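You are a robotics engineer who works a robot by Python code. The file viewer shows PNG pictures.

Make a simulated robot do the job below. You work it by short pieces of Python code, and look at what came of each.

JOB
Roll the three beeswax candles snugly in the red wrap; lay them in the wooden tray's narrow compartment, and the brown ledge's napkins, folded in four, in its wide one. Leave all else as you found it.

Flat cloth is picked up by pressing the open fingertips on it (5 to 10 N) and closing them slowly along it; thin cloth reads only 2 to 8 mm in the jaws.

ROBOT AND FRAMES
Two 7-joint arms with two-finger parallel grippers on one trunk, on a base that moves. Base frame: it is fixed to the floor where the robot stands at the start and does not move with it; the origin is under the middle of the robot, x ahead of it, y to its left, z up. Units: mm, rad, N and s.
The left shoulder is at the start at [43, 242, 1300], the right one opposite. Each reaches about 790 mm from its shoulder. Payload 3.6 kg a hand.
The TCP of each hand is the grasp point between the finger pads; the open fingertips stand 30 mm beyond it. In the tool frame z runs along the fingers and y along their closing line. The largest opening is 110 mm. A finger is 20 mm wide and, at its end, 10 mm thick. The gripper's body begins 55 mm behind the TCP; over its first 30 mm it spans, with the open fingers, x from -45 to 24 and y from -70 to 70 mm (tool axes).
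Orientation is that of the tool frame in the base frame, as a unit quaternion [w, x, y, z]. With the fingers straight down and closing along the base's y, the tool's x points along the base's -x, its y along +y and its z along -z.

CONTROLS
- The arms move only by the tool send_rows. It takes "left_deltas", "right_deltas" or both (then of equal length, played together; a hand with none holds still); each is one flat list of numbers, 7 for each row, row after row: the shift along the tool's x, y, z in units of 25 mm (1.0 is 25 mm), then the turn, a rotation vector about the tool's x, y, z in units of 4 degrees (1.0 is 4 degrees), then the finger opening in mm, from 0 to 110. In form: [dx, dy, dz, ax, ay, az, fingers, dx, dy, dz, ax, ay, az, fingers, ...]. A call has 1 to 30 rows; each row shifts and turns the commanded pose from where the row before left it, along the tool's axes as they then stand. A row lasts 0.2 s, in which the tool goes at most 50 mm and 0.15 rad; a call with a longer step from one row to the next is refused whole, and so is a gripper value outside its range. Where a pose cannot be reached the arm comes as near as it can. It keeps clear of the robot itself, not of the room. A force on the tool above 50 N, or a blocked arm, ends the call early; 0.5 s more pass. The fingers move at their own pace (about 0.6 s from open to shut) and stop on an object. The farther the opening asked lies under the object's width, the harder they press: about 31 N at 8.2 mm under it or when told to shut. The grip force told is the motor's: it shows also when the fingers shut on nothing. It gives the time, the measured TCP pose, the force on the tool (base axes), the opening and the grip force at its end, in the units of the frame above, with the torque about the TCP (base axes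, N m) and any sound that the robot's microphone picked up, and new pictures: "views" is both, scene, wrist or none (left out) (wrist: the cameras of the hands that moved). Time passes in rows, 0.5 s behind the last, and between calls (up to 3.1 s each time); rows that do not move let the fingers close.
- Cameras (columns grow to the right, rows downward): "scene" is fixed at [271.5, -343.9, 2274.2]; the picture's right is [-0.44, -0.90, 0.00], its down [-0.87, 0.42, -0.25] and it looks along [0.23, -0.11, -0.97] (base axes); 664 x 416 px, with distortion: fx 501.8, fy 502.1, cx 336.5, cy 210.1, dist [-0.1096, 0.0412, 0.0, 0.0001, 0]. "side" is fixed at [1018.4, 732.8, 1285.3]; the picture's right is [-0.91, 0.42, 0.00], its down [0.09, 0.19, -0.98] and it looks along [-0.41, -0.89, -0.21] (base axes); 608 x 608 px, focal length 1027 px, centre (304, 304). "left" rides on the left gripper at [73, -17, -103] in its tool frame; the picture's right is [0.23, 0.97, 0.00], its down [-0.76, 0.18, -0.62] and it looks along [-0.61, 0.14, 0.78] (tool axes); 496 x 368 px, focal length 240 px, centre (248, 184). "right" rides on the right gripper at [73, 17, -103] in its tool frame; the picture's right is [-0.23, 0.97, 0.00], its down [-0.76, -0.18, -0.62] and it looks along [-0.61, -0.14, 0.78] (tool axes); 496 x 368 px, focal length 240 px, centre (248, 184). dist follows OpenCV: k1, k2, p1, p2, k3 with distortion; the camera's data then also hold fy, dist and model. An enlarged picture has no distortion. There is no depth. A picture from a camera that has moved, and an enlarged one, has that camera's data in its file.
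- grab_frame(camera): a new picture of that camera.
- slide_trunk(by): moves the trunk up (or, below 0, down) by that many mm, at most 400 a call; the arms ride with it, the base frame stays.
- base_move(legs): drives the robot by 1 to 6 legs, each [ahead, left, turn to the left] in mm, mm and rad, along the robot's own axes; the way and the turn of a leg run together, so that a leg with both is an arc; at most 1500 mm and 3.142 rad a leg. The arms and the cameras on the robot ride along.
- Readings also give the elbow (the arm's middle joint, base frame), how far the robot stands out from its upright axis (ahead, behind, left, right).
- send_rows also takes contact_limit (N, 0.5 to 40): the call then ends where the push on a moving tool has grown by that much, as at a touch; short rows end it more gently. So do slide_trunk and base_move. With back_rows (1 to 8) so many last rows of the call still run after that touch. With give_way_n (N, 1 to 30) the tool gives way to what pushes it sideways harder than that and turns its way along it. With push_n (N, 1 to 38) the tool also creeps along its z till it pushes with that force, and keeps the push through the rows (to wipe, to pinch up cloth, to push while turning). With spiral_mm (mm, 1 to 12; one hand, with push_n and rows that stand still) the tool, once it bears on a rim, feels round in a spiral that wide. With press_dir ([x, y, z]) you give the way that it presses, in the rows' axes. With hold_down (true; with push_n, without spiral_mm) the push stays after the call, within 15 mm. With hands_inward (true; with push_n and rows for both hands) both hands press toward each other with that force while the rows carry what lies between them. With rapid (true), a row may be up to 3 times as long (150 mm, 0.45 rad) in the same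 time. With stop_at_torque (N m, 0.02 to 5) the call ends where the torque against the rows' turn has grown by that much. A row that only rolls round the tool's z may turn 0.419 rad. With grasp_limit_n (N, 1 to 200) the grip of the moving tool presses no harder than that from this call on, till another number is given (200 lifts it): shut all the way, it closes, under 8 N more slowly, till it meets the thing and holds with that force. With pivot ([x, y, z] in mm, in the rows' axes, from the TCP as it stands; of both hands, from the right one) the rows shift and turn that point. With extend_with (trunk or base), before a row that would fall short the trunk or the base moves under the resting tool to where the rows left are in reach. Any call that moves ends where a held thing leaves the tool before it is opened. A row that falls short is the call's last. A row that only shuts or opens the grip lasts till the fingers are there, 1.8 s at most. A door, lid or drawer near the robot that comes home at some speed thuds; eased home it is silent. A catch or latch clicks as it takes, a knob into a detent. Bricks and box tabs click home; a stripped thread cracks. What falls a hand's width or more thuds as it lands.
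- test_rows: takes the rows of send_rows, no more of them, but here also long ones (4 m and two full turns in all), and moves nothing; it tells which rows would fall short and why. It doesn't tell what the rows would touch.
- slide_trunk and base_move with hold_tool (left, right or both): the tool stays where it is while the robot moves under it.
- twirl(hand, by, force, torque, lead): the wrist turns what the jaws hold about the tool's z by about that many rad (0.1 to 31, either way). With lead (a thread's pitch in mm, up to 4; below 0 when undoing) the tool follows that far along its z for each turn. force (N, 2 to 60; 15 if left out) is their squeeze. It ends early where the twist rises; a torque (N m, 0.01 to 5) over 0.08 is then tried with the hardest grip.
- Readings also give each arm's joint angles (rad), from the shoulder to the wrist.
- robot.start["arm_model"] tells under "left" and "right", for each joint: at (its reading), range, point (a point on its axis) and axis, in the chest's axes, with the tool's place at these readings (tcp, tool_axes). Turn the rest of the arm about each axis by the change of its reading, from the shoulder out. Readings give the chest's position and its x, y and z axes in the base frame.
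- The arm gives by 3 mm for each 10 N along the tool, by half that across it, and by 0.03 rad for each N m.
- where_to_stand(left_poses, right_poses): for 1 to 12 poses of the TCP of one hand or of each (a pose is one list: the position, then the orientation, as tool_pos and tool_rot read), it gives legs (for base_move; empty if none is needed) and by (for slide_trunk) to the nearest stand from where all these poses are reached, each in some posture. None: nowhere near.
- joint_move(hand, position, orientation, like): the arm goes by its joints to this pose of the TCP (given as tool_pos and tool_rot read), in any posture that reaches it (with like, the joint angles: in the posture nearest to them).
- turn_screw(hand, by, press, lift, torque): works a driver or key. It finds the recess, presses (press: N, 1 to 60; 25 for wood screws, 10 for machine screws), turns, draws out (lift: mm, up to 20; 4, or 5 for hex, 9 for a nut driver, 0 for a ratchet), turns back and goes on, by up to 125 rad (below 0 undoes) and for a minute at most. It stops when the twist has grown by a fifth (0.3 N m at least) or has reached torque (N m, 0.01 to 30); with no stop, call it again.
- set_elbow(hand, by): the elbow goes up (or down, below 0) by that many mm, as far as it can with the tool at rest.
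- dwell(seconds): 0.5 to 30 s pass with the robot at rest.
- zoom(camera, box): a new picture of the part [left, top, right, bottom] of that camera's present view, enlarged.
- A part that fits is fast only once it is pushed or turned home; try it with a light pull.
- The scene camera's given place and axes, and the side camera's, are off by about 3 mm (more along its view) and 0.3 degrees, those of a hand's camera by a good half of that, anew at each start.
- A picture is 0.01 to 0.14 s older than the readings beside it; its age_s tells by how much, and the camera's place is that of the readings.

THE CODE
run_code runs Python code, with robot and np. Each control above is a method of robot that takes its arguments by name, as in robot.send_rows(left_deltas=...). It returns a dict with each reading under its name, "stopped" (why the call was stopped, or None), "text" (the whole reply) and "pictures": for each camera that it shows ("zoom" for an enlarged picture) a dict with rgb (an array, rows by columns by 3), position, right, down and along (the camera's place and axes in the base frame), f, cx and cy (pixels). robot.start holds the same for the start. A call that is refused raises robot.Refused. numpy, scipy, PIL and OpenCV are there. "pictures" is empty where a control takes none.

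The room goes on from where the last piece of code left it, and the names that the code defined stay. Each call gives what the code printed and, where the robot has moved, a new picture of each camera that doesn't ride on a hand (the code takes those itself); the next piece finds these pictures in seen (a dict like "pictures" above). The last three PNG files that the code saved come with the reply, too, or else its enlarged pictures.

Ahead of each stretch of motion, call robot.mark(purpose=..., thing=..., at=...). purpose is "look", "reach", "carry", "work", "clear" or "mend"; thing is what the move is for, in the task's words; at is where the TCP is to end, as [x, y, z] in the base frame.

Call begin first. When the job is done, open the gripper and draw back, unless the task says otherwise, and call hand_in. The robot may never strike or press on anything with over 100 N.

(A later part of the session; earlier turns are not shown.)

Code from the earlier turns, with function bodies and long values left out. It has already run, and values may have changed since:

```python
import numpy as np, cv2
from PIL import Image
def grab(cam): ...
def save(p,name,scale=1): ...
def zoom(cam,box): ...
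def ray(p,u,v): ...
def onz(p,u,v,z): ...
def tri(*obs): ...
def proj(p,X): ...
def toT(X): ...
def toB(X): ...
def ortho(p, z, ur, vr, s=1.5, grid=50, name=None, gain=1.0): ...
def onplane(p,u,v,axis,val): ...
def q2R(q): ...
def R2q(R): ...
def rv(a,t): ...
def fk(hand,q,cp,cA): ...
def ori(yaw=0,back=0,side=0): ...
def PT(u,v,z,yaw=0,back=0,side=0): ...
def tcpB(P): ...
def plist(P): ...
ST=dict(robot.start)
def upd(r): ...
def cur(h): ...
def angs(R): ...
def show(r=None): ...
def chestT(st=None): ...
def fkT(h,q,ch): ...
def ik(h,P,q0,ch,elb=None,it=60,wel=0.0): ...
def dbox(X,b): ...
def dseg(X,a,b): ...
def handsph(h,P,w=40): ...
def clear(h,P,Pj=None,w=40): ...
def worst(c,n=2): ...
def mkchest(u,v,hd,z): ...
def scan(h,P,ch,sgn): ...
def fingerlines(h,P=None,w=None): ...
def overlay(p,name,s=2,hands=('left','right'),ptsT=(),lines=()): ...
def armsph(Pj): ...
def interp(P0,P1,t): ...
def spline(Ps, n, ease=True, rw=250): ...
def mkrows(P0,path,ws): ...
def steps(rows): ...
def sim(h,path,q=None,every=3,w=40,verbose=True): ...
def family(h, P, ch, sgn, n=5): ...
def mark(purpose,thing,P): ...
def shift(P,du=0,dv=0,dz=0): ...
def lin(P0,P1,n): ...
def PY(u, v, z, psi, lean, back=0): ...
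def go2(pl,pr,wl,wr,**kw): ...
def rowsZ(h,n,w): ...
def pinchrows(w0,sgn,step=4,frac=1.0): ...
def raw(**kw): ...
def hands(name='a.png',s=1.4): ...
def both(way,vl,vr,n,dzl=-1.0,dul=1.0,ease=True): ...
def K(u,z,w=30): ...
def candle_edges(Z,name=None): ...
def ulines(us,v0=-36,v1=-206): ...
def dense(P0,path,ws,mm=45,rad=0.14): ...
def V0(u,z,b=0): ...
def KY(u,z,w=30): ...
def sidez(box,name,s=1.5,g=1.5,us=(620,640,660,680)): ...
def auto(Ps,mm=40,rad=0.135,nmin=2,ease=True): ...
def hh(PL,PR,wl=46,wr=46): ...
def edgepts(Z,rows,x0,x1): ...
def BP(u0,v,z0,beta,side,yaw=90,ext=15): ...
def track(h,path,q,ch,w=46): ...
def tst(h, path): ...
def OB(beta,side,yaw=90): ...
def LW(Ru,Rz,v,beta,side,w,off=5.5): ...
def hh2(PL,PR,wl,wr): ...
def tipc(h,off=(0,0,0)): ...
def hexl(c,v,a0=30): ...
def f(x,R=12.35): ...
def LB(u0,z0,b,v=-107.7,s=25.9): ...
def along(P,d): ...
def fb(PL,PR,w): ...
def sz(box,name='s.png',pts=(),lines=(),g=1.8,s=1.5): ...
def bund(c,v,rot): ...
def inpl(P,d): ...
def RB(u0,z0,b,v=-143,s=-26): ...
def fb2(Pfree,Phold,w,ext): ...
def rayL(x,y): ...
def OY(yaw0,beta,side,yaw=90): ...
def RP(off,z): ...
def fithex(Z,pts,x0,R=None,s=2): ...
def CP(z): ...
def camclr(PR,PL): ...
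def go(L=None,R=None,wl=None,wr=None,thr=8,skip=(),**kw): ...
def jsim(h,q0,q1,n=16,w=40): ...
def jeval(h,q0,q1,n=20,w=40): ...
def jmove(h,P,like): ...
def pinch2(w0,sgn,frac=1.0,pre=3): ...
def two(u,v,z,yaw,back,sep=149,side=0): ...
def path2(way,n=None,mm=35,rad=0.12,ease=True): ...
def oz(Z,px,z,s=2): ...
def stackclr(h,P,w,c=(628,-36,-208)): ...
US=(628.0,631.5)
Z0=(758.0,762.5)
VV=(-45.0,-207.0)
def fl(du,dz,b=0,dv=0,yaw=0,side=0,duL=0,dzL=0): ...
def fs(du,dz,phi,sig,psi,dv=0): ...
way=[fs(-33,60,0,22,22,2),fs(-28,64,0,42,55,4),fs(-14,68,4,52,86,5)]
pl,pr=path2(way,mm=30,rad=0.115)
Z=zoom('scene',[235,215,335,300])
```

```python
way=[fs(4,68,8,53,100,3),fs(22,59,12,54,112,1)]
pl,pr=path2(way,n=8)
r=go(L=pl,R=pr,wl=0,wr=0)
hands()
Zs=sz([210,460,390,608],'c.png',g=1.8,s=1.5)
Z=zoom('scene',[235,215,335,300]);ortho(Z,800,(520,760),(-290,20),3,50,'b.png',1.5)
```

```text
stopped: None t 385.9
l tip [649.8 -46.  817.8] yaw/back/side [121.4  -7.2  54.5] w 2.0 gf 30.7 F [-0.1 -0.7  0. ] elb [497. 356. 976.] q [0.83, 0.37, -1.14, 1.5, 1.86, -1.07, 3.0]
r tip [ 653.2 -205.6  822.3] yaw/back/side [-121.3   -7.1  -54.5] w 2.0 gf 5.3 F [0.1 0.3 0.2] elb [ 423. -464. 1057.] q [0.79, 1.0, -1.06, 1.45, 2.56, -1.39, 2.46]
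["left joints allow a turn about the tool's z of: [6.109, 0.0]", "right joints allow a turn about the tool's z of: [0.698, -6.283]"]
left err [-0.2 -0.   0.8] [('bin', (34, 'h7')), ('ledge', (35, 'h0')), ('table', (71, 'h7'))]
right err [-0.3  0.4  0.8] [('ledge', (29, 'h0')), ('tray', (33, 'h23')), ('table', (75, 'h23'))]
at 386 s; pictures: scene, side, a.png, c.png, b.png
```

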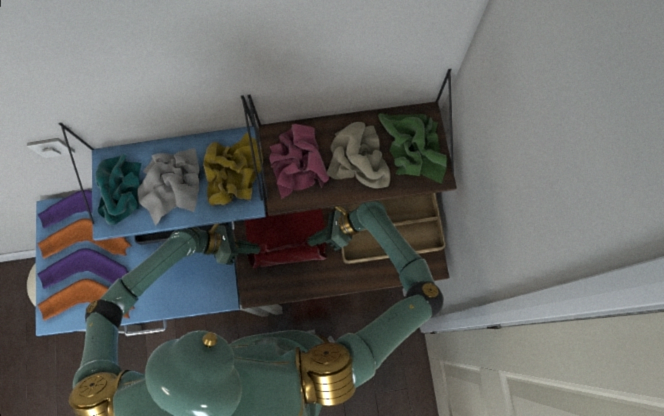

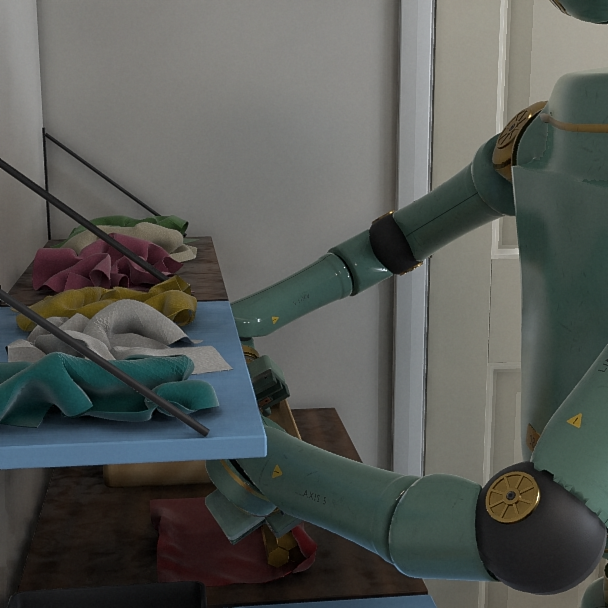

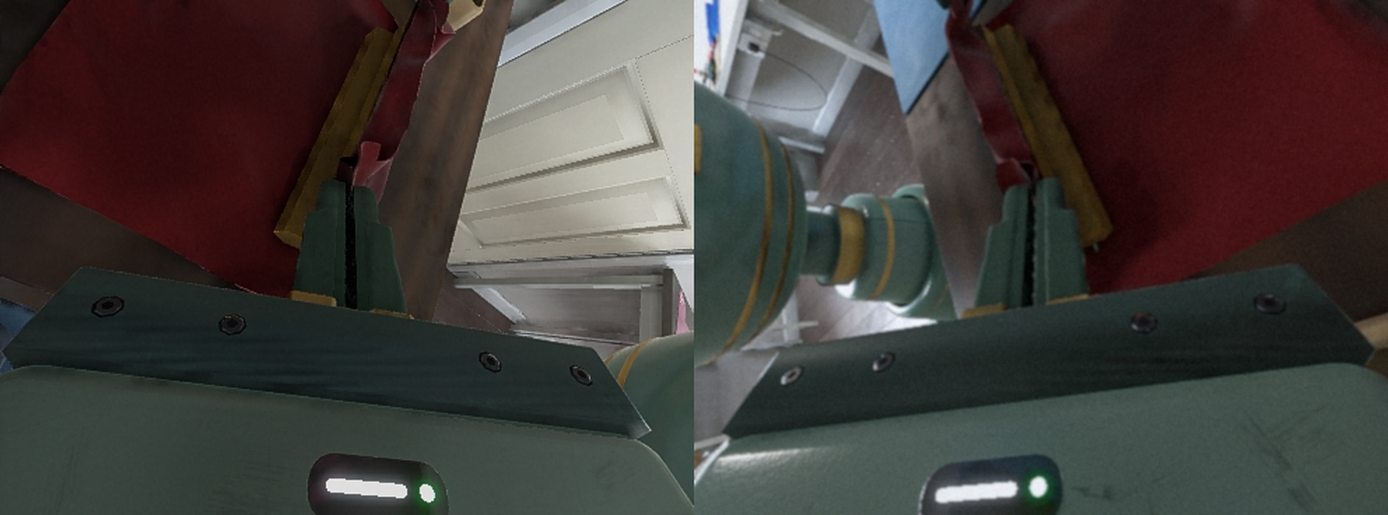

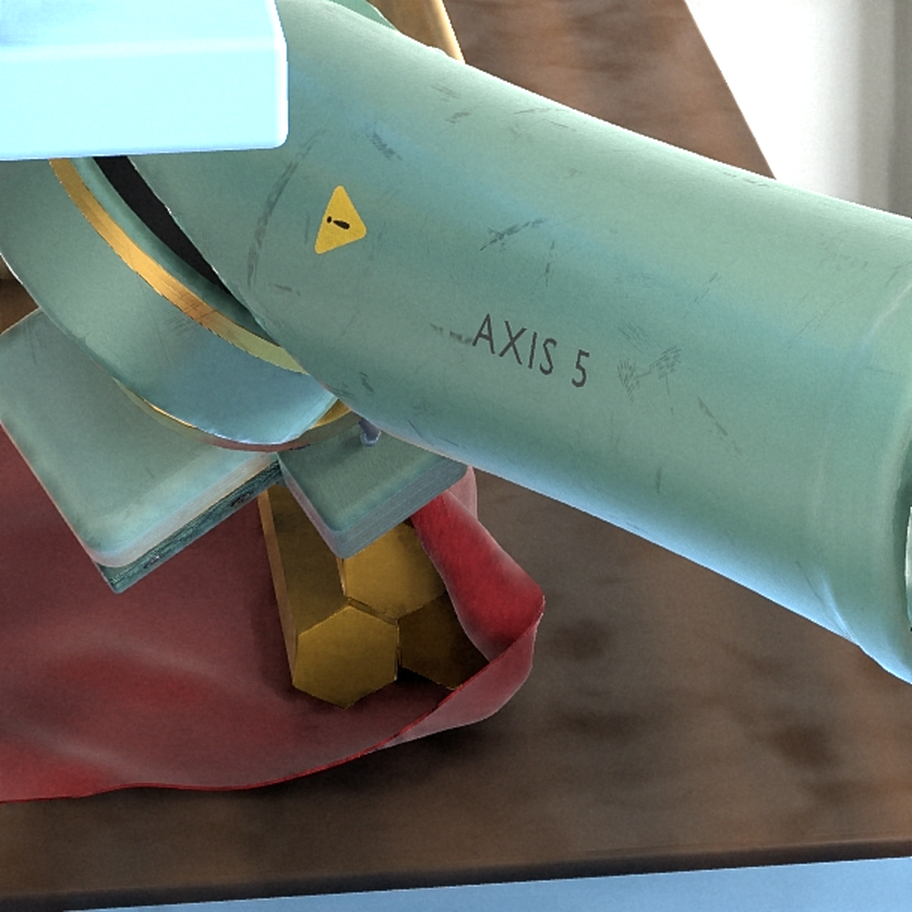

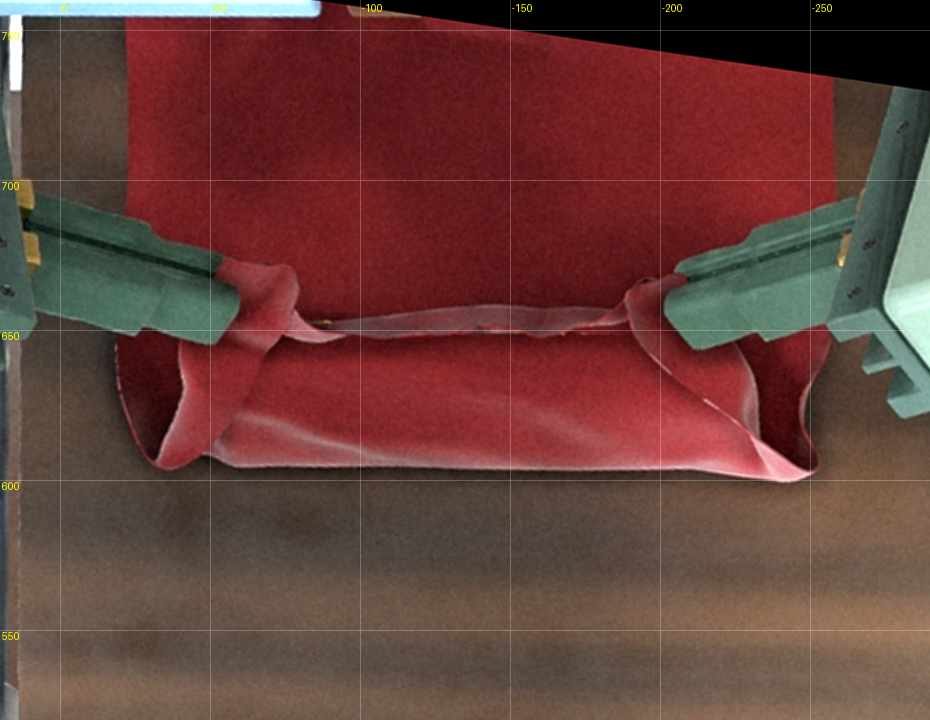

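```python
a=fs(23,54,12,54,112,1)
pl=[a[0],a[0],along(a[0],-4),along(a[0],-16),along(a[0],-32),along(a[0],-45)]
pr=[a[1],a[1],along(a[1],-4),along(a[1],-16),along(a[1],-32),along(a[1],-45)]
mark('clear','red wrap',pr[-1])
r=go(L=pl,R=pr,wl=[0,24,24,24,24,24],wr=[0,24,24,24,24,24])
hands()
Zs=sz([210,460,390,608],'c.png',g=1.8,s=1.5)
Z=zoom('scene',[235,215,335,300]);ortho(Z,790,(520,760),(-290,20),3,50,'b.png',1.5)
```

```text
stopped: None t 387.8
l tip [656.2  -9.2 837.1] yaw/back/side [122.   -6.8  54.6] w 24.0 gf 0.0 F [ 0.  -0.4 -0.1] elb [497. 389. 994.] q [0.87, 0.48, -1.15, 1.58, 1.94, -1.07, 3.01]
r tip [ 660.5 -243.7  842.3] yaw/back/side [-122.2   -7.   -54.6] w 24.0 gf 0.1 F [0.2 0.5 0.2] elb [ 421. -473. 1071.] q [0.83, 1.04, -1.04, 1.39, 2.66, -1.51, 2.46]
["left joints allow a turn about the tool's z of: [6.109, 0.0]", "right joints allow a turn about the tool's z of: [0.698, -6.283]"]
left err [-0.3  0.4 -0.8] [('ledge', (15, 'h0')), ('bin', (49, 'h7')), ('table', (90, 'h7'))]
right err [ 0.5 -1.3 -0. ] [('ledge', (9, 'h0')), ('tray', (53, 'h23')), ('table', (95, 'h23'))]
at 388 s; pictures: scene, side, a.png, c.png, b.png
```

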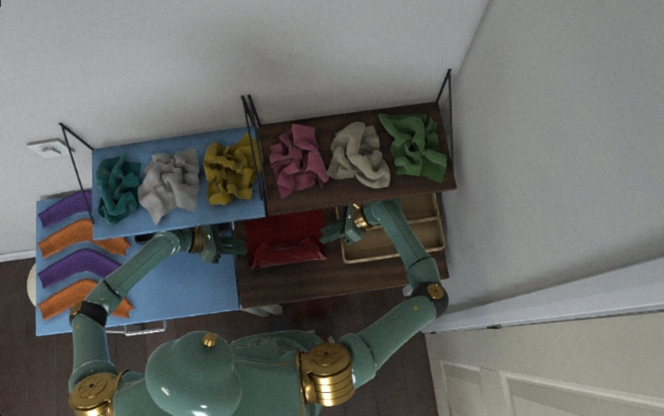

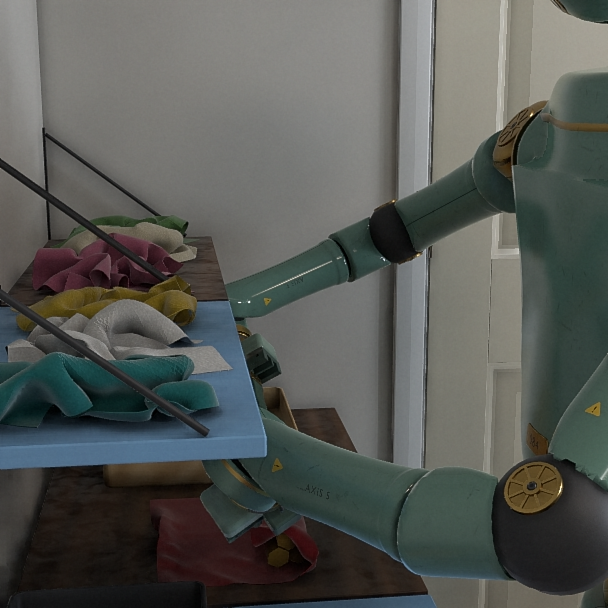

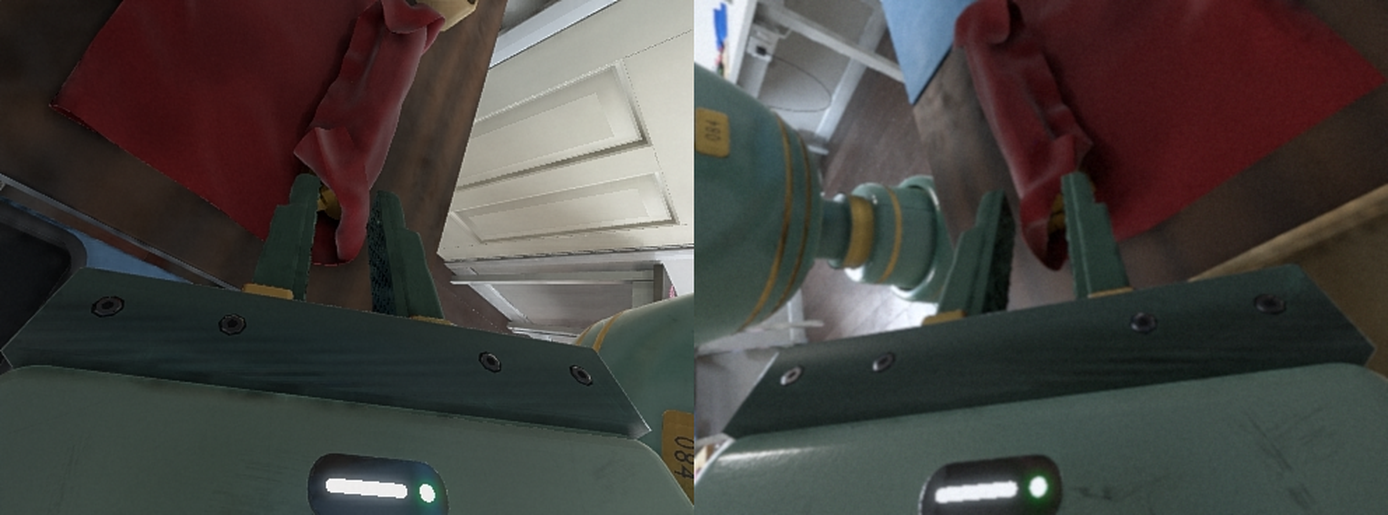

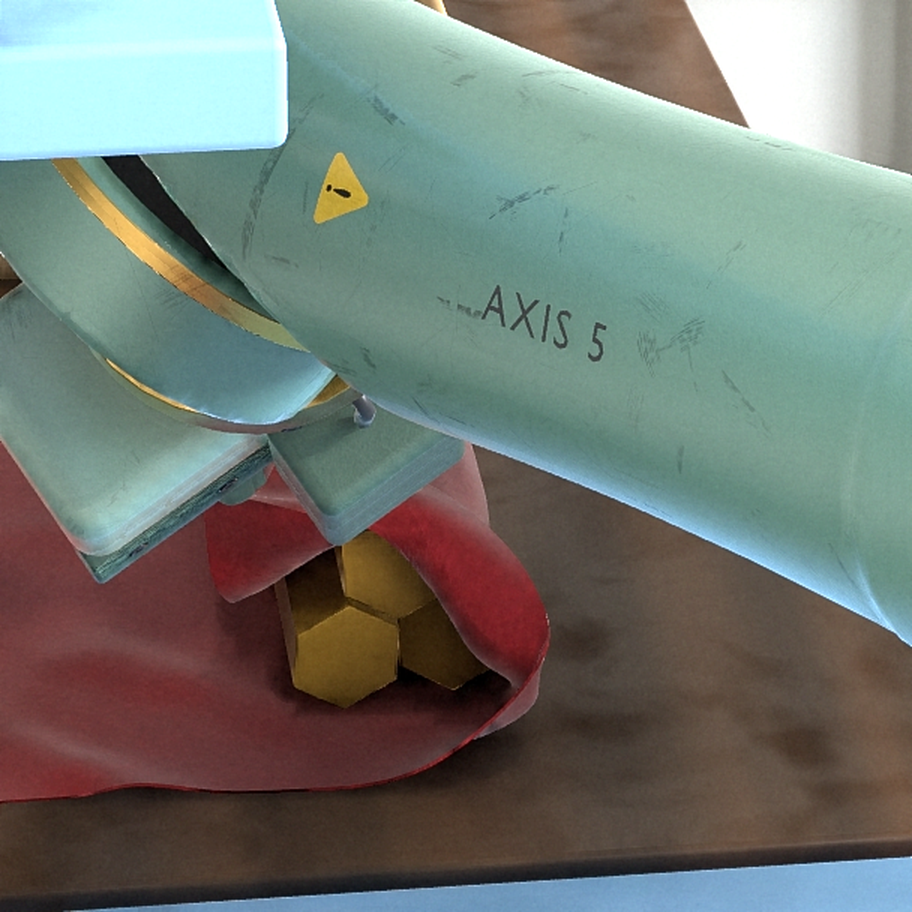

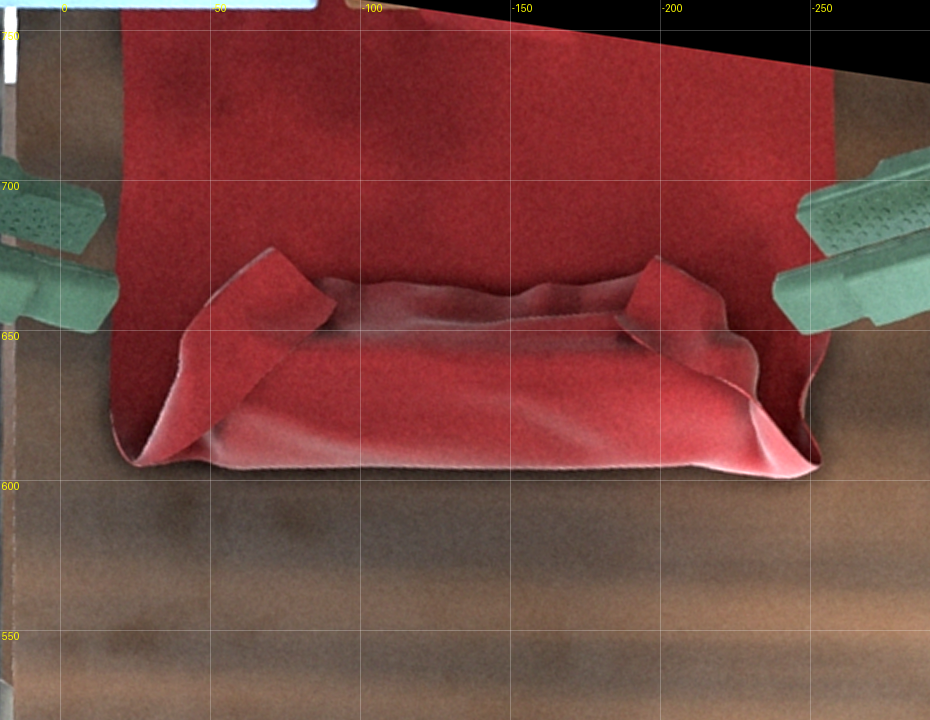

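```python
a=ortho(grab('left'),758,(640,830),(-150,20),3.5,20,None,2.0);b=ortho(grab('right'),761,(640,830),(-290,-120),3.5,20,None,2.0)
Image.fromarray(np.hstack([np.array(a),np.array(b)])).save('a.png')
def ft(du,dz,b,vl=-52,vr=-213,side=0,d=0):
    return (np.array([US[0]+du+d,vl,Z0[0]+dz]),ori(0,b,side)),(np.array([US[1]+du+d,vr,Z0[1]+dz]),ori(0,b,-side))
FL=[(154,6,33),(140,40,38),(105,82,47),(55,104,60),(5,102,75),(-32,82,90),(-48,62,100)]
for d in(90,120,150):
    pre=[fs(-30+d,90,0,45,80,-30),fs(0+d,100,-10,20,30,-20),ft(80,80,25,d=d)]
    way=pre+[ft(*f,d=d) for f in FL]
    print(d,robot.test_rows(left_deltas=mkrows(cur('left'),[w[0] for w in way],0),right_deltas=mkrows(cur('right'),[w[1] for w in way],0))['text'][:600])
```

```text
90 left hand would fall short: row 4 (row 4: joint 2 at its end (1 is at the shoulder); short by 13.0 mm and 0.017 rad; the last pose is in reach with the trunk moved by -50.0 mm; with extend_with the robot looks for a place from which the rows are in reach)
120 left hand would fall short: row 4 (row 4: joint 2 at its end (1 is at the shoulder); short by 47.0 mm and 0.07 rad; the last pose is in reach with the trunk moved by -50.0 mm; with extend_with the robot looks for a place from which the rows are in reach)
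150 left hand would fall short: row 4, 5 (row 4: joint 2 at its end (1 is at the shoulder); short by 84.0 mm and 0.105 rad; the last pose is in reach with the trunk moved by -50.0 mm; with extend_with the robot looks for a place from which the rows are in reach)
at 388 s; pictures: scene, side, a.png
```

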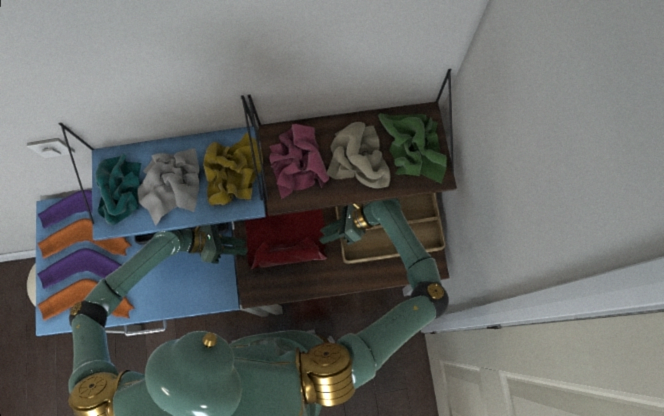

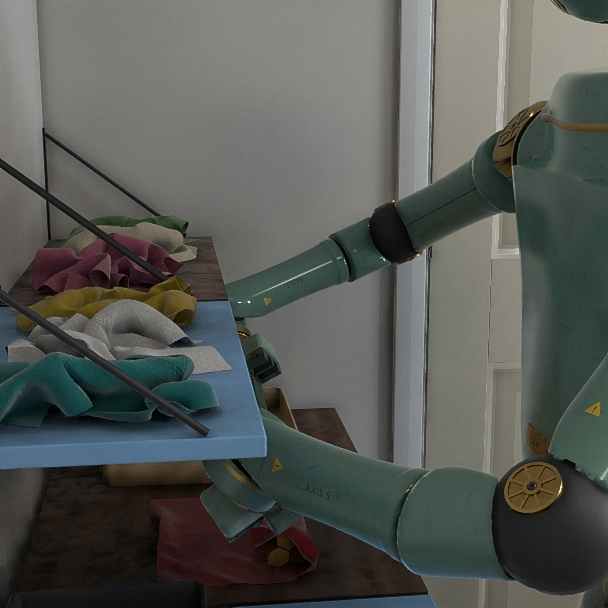

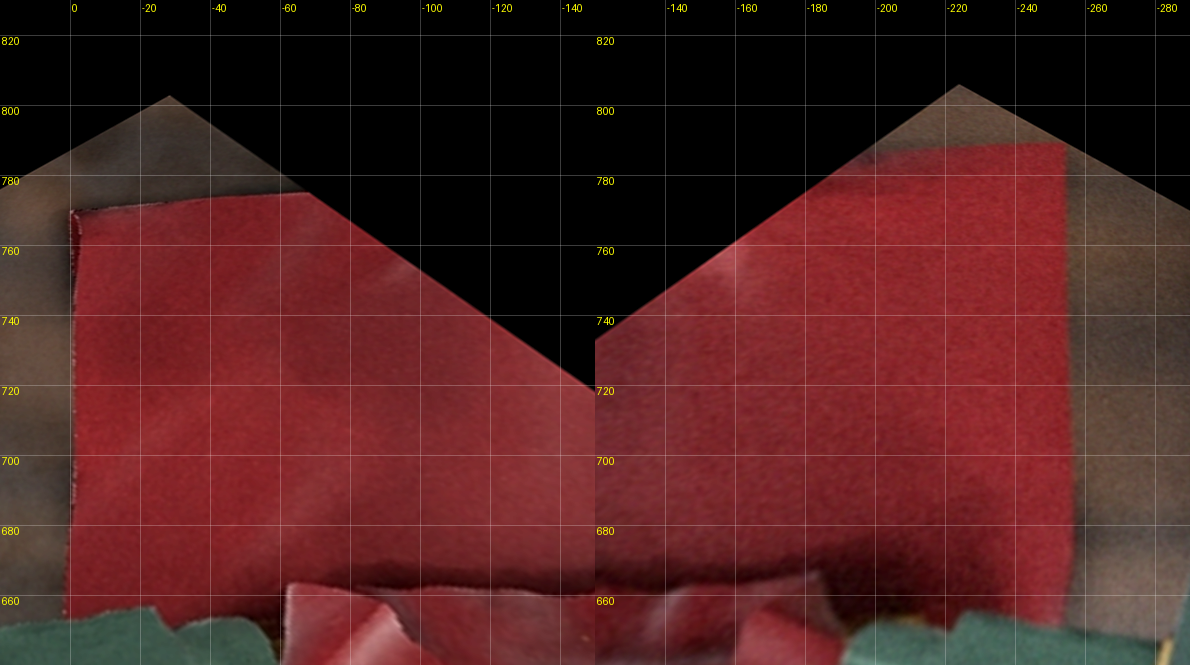

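```python
for d in(0,40,70,100):
  for bend in(85,100):
    pre=[fs(-30+d,90,0,45,80,-30),fs(0+d,100,-10,20,30,-20),ft(60,90,40,d=0),ft(60,90,60,d=0)]
    way=pre+[ft(-5,88,72,d=d),ft(-28,72,bend-8,d=d),ft(-40,58,bend,d=d)]
    print(d,bend,robot.test_rows(left_deltas=mkrows(cur('left'),[w[0] for w in way],0),right_deltas=mkrows(cur('right'),[w[1] for w in way],0))['text'][:420])
```

```text
0 85 every row is in reach
0 100 every row is in reach
40 85 every row is in reach
40 100 every row is in reach
70 85 every row is in reach
70 100 every row is in reach
100 85 every row is in reach
100 100 every row is in reach
at 388 s; pictures: scene, side
```

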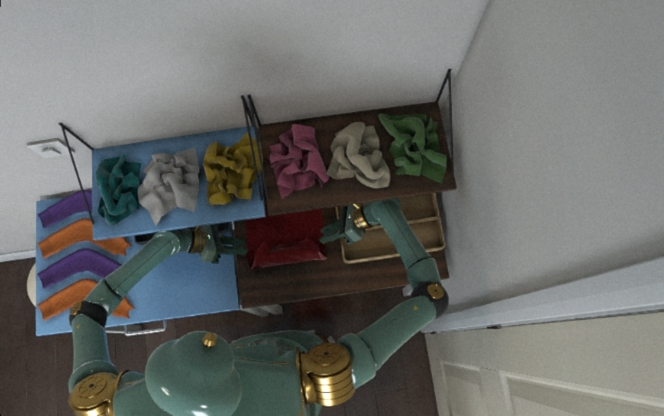

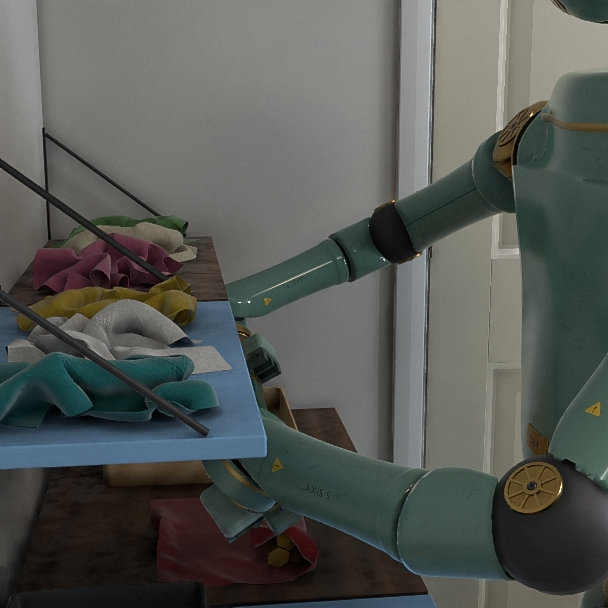

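```python
def pp(uL,vL,zL,uR,vR,zR,b,sig,psi): return (np.array([uL,vL,zL],float),OB(b,sig,psi)),(np.array([uR,vR,zR],float),OB(b,-sig,-psi))
way=[pp(648,-8,838,652,-245,841,6,54,96),pp(655,-15,845,660,-238,849,21,43,60),pp(700,-25,832,708,-230,836,30,20,26),pp(748,-31,797,759,-225,801,32,4,5),pp(762,-31.5,781,774,-224,785,32,0,0)]
pl,pr=path2(way,mm=30,rad=0.125);print(len(pl),min(hh2(a,b,32,32)[0] for a,b in zip(pl,pr)))
print([stackclr('left',Q,32,(629,-36,-208)) for Q in pl][::2],[stackclr('right',Q,32,(633,-46,-218)) for Q in pr][::2])
qL=sim('left',pl,every=6,w=32);qR=sim('right',pr,every=6,w=32)
print(robot.test_rows(left_deltas=mkrows(cur('left'),pl,32),right_deltas=mkrows(cur('right'),pr,32))['text'][:500])
GL=PT(765,-31.5,763.3,0,31.5);GR=PT(777.5,-224,767,0,32)
print(stackclr('left',GL,32,(629,-36,-208)),stackclr('right',GR,32,(633,-46,-218)),worst(clear('left',GL)),worst(clear('right',GR)))
```

```text
29 53
[49, 47, 46, 44, 44, 44, 43, 41, 42, 47, 56, 68, 78, 55, 34] [52, 50, 48, 46, 45, 45, 45, 44, 45, 51, 61, 74, 81, 58, 38]
0 [655.  -9. 837.] e0 elb [494. 391. 993.] [0.86, 0.49, -1.15, 1.6, 1.91, -1.06, 2.98] [('ledge', (15, 'h0')), ('bin', (51, 'h7'))]
6 [648.  -8. 838.] e0 elb [471. 406. 981.] [0.77, 0.54, -1.12, 1.77, 1.6, -0.92, 2.7] [('ledge', (31, 'h0')), ('bin', (76, 'h7'))]
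12 [652. -13. 844.] e0 elb [478. 402. 985.] [0.8, 0.53, -1.18, 1.91, 1.19, -0.99, 2.48] [('ledge', (39, 'h0')), ('table', (107, 'h23'))]
18 [679. -21. 839.] e0 elb [ 519.  359. 1001.] [0.96, 0.39, -1.35, 1.89, 0.94, -1.33, 2.35] [('ledge', (43, 'h0')), ('table', (115, 'h25'))]
24 [731. -30. 812.] e0 elb [ 554.  285. 1025.] [1.11, 0.15, -1.52, 1.58, 0.92, -1.56, 2.12] [('ledge', (25, 'h0')), ('bin', (83, 'h23'))]
28 [762. -32. 781.] e0 elb [ 558.  237. 1033.] [1.14, -0.01, -1.6, 1.28, 0.92, -1.55, 1.93] [('ledge', (25, 'h0')), ('bin', (54, 'h25'))]
left min [('ledge', (15, 'h0', 0)), ('bin', (51, 'h7', 0)), ('table', (83, 'h3', 28)), ('rod', (85, 'h0', 28))]
0 [ 659. -244.  842.] e0 elb [ 417. -475. 1072.] [0.81, 1.05, -1.03, 1.41, 2.64, -1.48, 2.41] [('ledge', (9, 'h0')), ('tray', (55, 'h23'))]
6 [ 652. -245.  841.] e0 elb [ 380. -491. 1075.] [0.61, 1.14, -0.88, 1.58, 2.53, -1.23, 1.89] [('ledge', (26, 'h0')), ('tray', (64, 'h5'))]
12 [ 657. -240.  848.] e0 elb [ 359. -502. 1087.] [0.49, 1.22, -0.76, 1.8, 2.2, -0.96, 1.4] [('ledge', (33, 'h0')), ('frame', (66, 'a9'))]
18 [ 686. -233.  843.] e0 elb [ 369. -495. 1079.] [0.54, 1.17, -0.81, 1.99, 1.48, -0.91, 1.41] [('ledge', (36, 'h0')), ('frame', (73, 'a9'))]
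24 [ 741. -227.  816.] e0 elb [ 415. -452. 1032.] [0.67, 0.93, -0.92, 1.92, 1.01, -1.23, 1.4] [('ledge', (14, 'h0')), ('tray', (69, 'h9'))]
28 [ 774. -224.  785.] e0 elb [ 444. -416. 1010.] [0.73, 0.77, -1.0, 1.75, 0.84, -1.34, 1.3] [('ledge', (15, 'h0')), ('tray', (54, 'h9'))]
right min [('ledge', (9, 'h0', 0)), ('tray', (54, 'h9', 28)), ('frame', (64, 'a9', 14)), ('wallR', (76, 'a9', 14))]
every row is in reach
17 20 [('ledge', (37, 'h0')), ('bin', (38, 'h25'))] [('ledge', (30, 'h0')), ('tray', (37, 'h9'))]
at 388 s; pictures: scene, side
```

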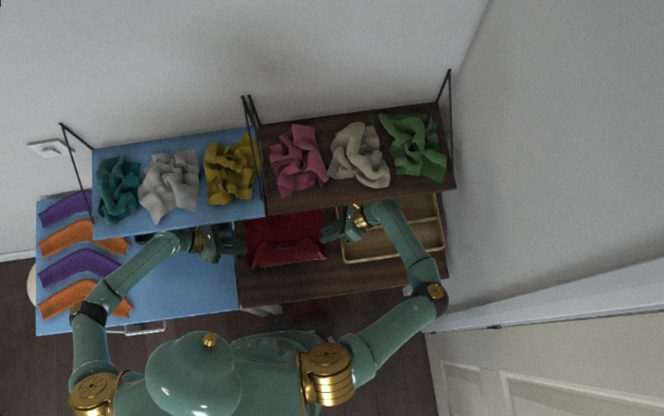

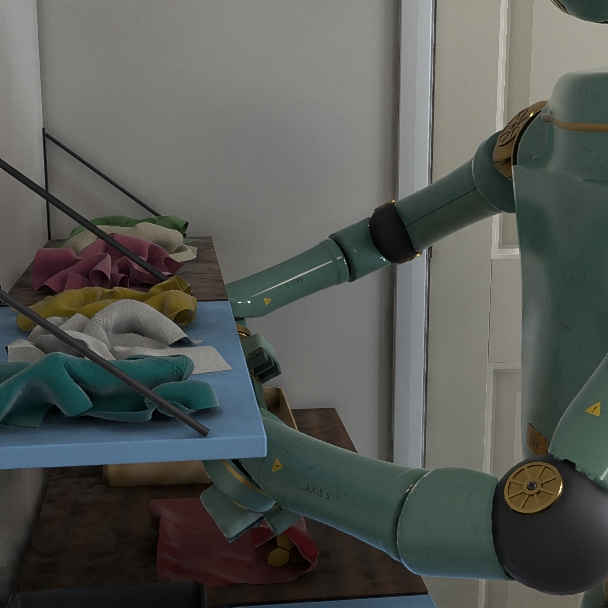

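```python
way=[pp(648,-8,836,652,-245,839,6,54,96),pp(655,-15,840,660,-238,844,22,43,60),pp(700,-25,826,708,-230,830,32,20,26),pp(746,-31,795,757,-225,799,34,4,5),pp(761,-31.5,779,773,-224,783,33,0,0)]
pl,pr=path2(way,mm=30,rad=0.125);print(len(pl))
mark('reach','far corners of the red wrap',GR)
r=go(L=pl,R=pr,wl=32,wr=32)
a=ortho(grab('left'),758,(680,830),(-150,20),3.5,20,None,2.0);b=ortho(grab('right'),761,(680,830),(-290,-120),3.5,20,None,2.0)
Image.fromarray(np.hstack([np.array(a),np.array(b)])).save('a.png')
Zs=sz([120,430,360,608],'c.png',g=1.8,s=1.5)
```

```text
29
stopped: None t 394.2
l tip [761.9 -32.2 779.8] yaw/back/side [-0.2 32.9  0.1] w 32.0 gf 0.0 F [ 0.2 -0.6  0.1] elb [ 552.  237. 1025.] q [1.11, -0.0, -1.57, 1.29, 0.88, -1.56, 1.92]
r tip [ 772.7 -222.7  783.1] yaw/back/side [-0.1 33.1 -0.2] w 32.0 gf 0.1 F [-0.1  0.8  0.4] elb [ 438. -414. 1003.] q [0.69, 0.76, -0.97, 1.77, 0.8, -1.33, 1.3]
["left joints allow a turn about the tool's z of: [5.236, -1.571]", "right joints allow a turn about the tool's z of: [2.618, -5.236]"]
left err [ 0.9 -0.7  0.8] [('ledge', (29, 'h0')), ('bin', (53, 'h25')), ('table', (80, 'h3'))]
right err [-0.3  1.3  0.1] [('ledge', (21, 'h0')), ('tray', (51, 'h9')), ('table', (82, 'h3'))]
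at 394 s; pictures: scene, side, a.png, c.png
```

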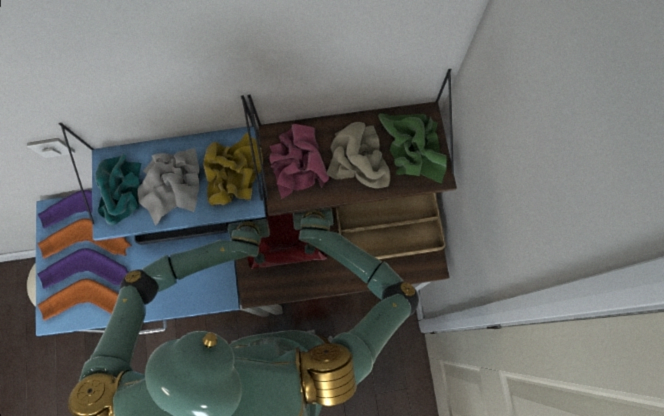

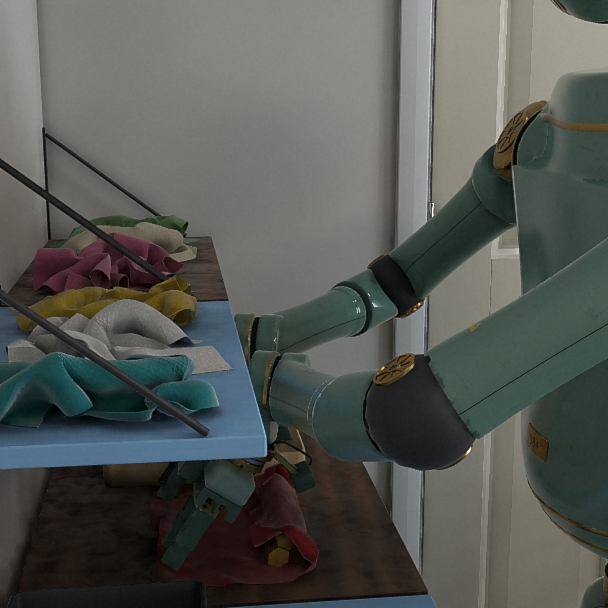

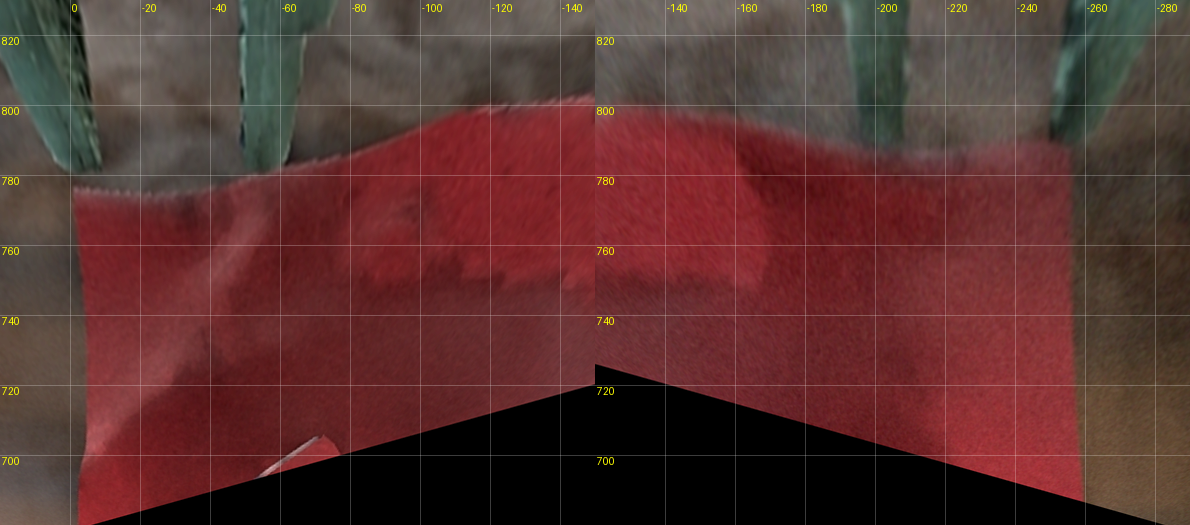

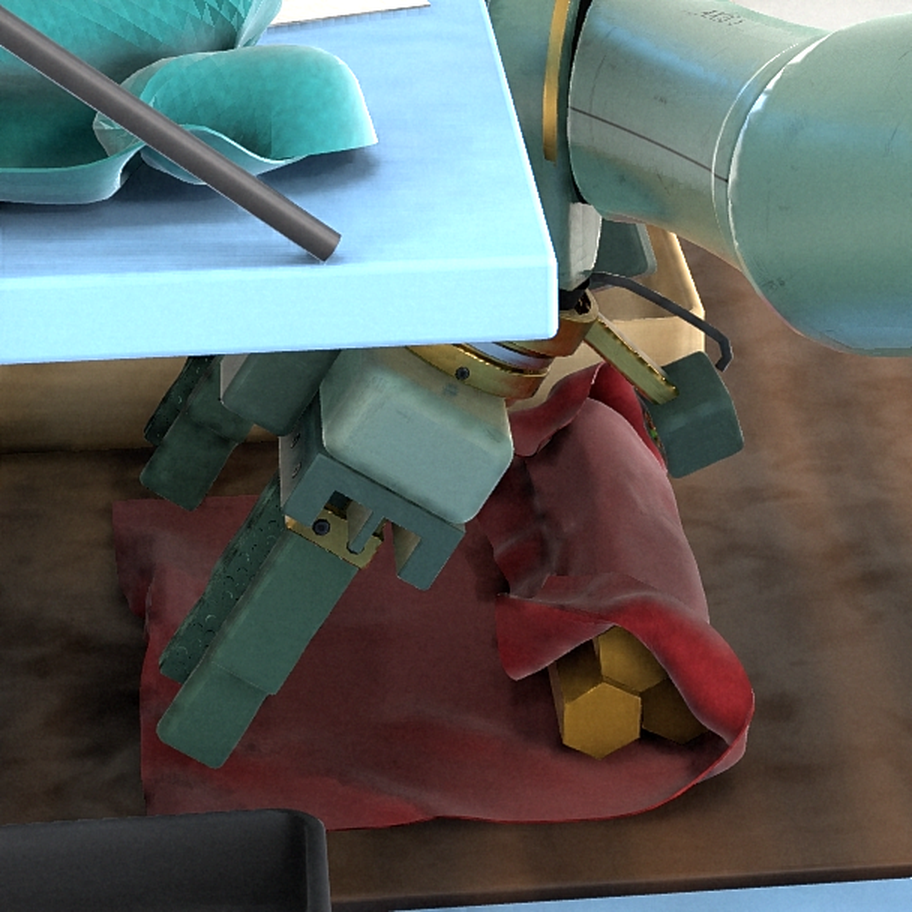

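```python
GL=PT(764,-32.5,765.5,0,31.5);GR=PT(777.5,-225.5,768,0,31.5)
r=go(L=lin(cur('left'),GL,2),R=lin(cur('right'),GR,2),wl=32,wr=32)
mark('work','red wrap',GR)
b=np.radians(31.5)
r=raw(left_deltas=pinch2(32,-1,0.9,pre=4),right_deltas=pinch2(32,1,0.9,pre=4),push_n=8,press_dir=[float(np.sin(b)),0.,float(np.cos(b))])
hands()
Zs=sz([120,430,360,608],'c.png',g=1.8,s=1.5)
```

```text
stopped: None t 395.1
l tip [763.9 -32.  764.7] yaw/back/side [-0.2 31.6 -0.1] w 32.0 gf 0.1 F [ 0.1 -0.3 -0.1] elb [ 550.  231. 1022.] q [1.1, -0.02, -1.57, 1.22, 0.87, -1.51, 1.87]
r tip [ 776.8 -226.4  767.5] yaw/back/side [-0.1 31.7  0.2] w 32.0 gf 0.0 F [0.  0.3 0.3] elb [ 441. -409. 1000.] q [0.7, 0.74, -0.98, 1.7, 0.81, -1.3, 1.26]
["left joints allow a turn about the tool's z of: [5.236, -1.571]", "right joints allow a turn about the tool's z of: [2.618, -5.061]"]
left err [-0.1  0.5 -0.8] [('ledge', (36, 'h0')), ('bin', (40, 'h25')), ('table', (68, 'h3'))]
right err [-0.7 -0.9 -0.5] [('ledge', (29, 'h0')), ('tray', (37, 'h9')), ('table', (70, 'h3'))]
stopped: None t 398.0
l tip [763.1 -45.4 761.6] yaw/back/side [-0.  31.9 -0.2] w 2.5 gf 4.4 F [-0.3  1.5  7.6] elb [ 546.  215. 1020.] q [1.09, -0.07, -1.57, 1.16, 0.85, -1.5, 1.87]
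r tip [ 777.5 -213.8  765.9] yaw/back/side [-0.  31.9  0.1] w 1.5 gf 1.1 F [-0.2 -1.3  7. ] elb [ 445. -400.  995.] q [0.7, 0.7, -0.98, 1.69, 0.79, -1.32, 1.27]
[]
at 398 s; pictures: scene, side, a.png, c.png
```

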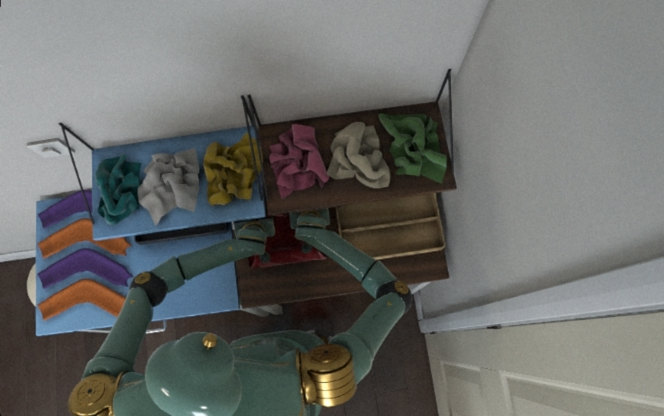

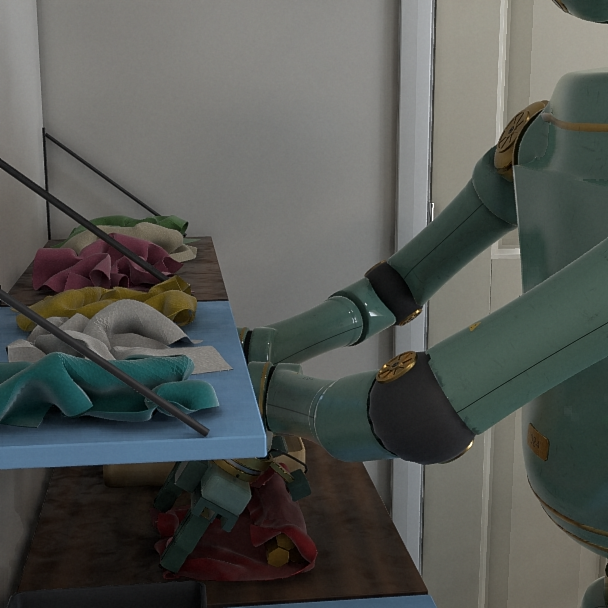

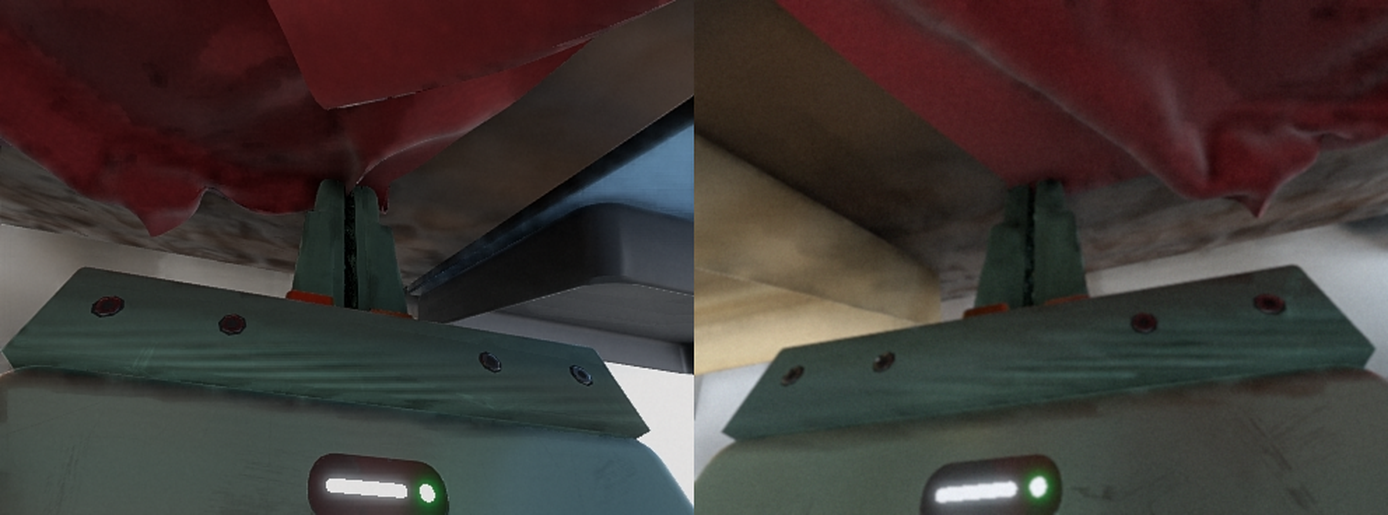

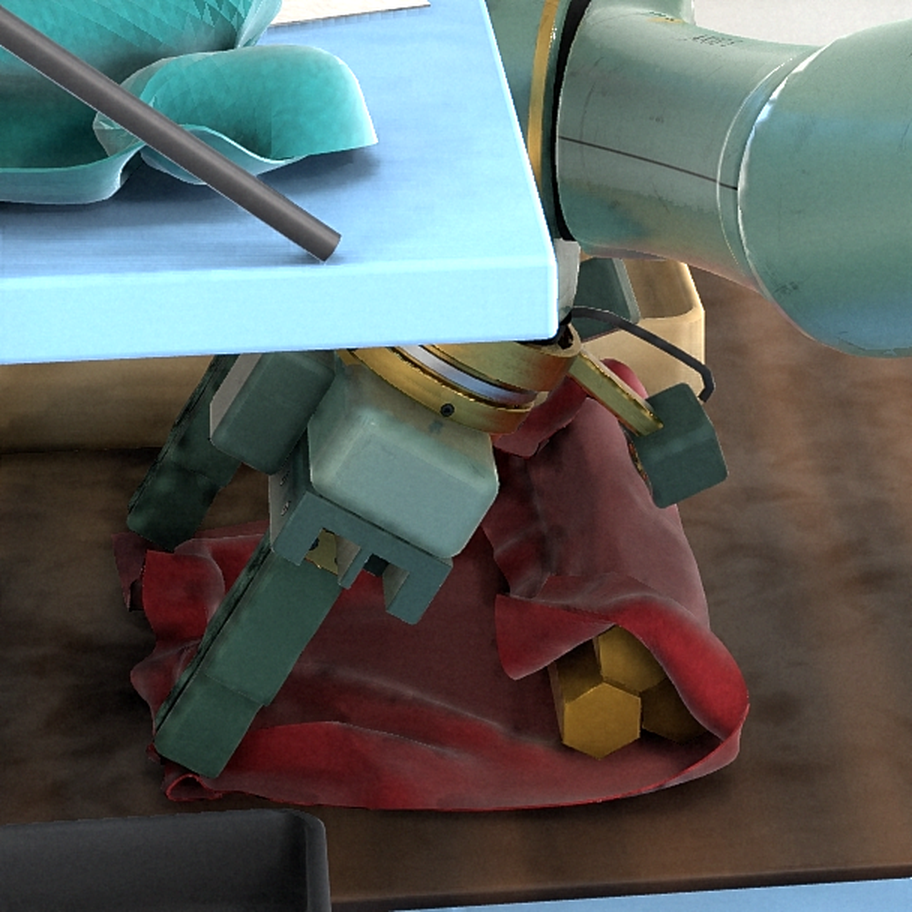

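```python
print('torque now',toT(ST['right_torque']).round(3).tolist())
rows=[];last=3
for w in(13,18,23,28,32,32,32): rows+=[0,-0.9*(w-last)/2/25,0,0,0,0,float(w)];last=w
PD=[float(np.sin(b)),0.,float(np.cos(b))]
mark('mend','far-right corner of the red wrap',GR)
r=raw(right_deltas=[float(x) for x in rows],push_n=8,press_dir=PD)
print('torque',toT(ST['right_torque']).round(3).tolist())
hands()
Zs=sz([120,430,360,608],'c.png',g=1.8,s=1.5)
```

```text
torque now [-0.139, -0.023, -0.05]
stopped: None t 399.5
l tip [763.  -45.3 761.6] yaw/back/side [-0.1 31.9 -0.1] w 2.5 gf 4.7 F [0.2 0.9 7.6] elb [ 546.  215. 1020.] q [1.09, -0.07, -1.57, 1.16, 0.85, -1.49, 1.87]
r tip [ 777.  -224.6  766.1] yaw/back/side [ 0.2 31.9  0.1] w 32.0 gf 0.1 F [0.2 2.5 8.6] elb [ 441. -407.  998.] q [0.7, 0.73, -0.97, 1.69, 0.8, -1.29, 1.25]
[]
torque [-0.178, -0.035, -0.03]
at 400 s; pictures: scene, side, a.png, c.png
```

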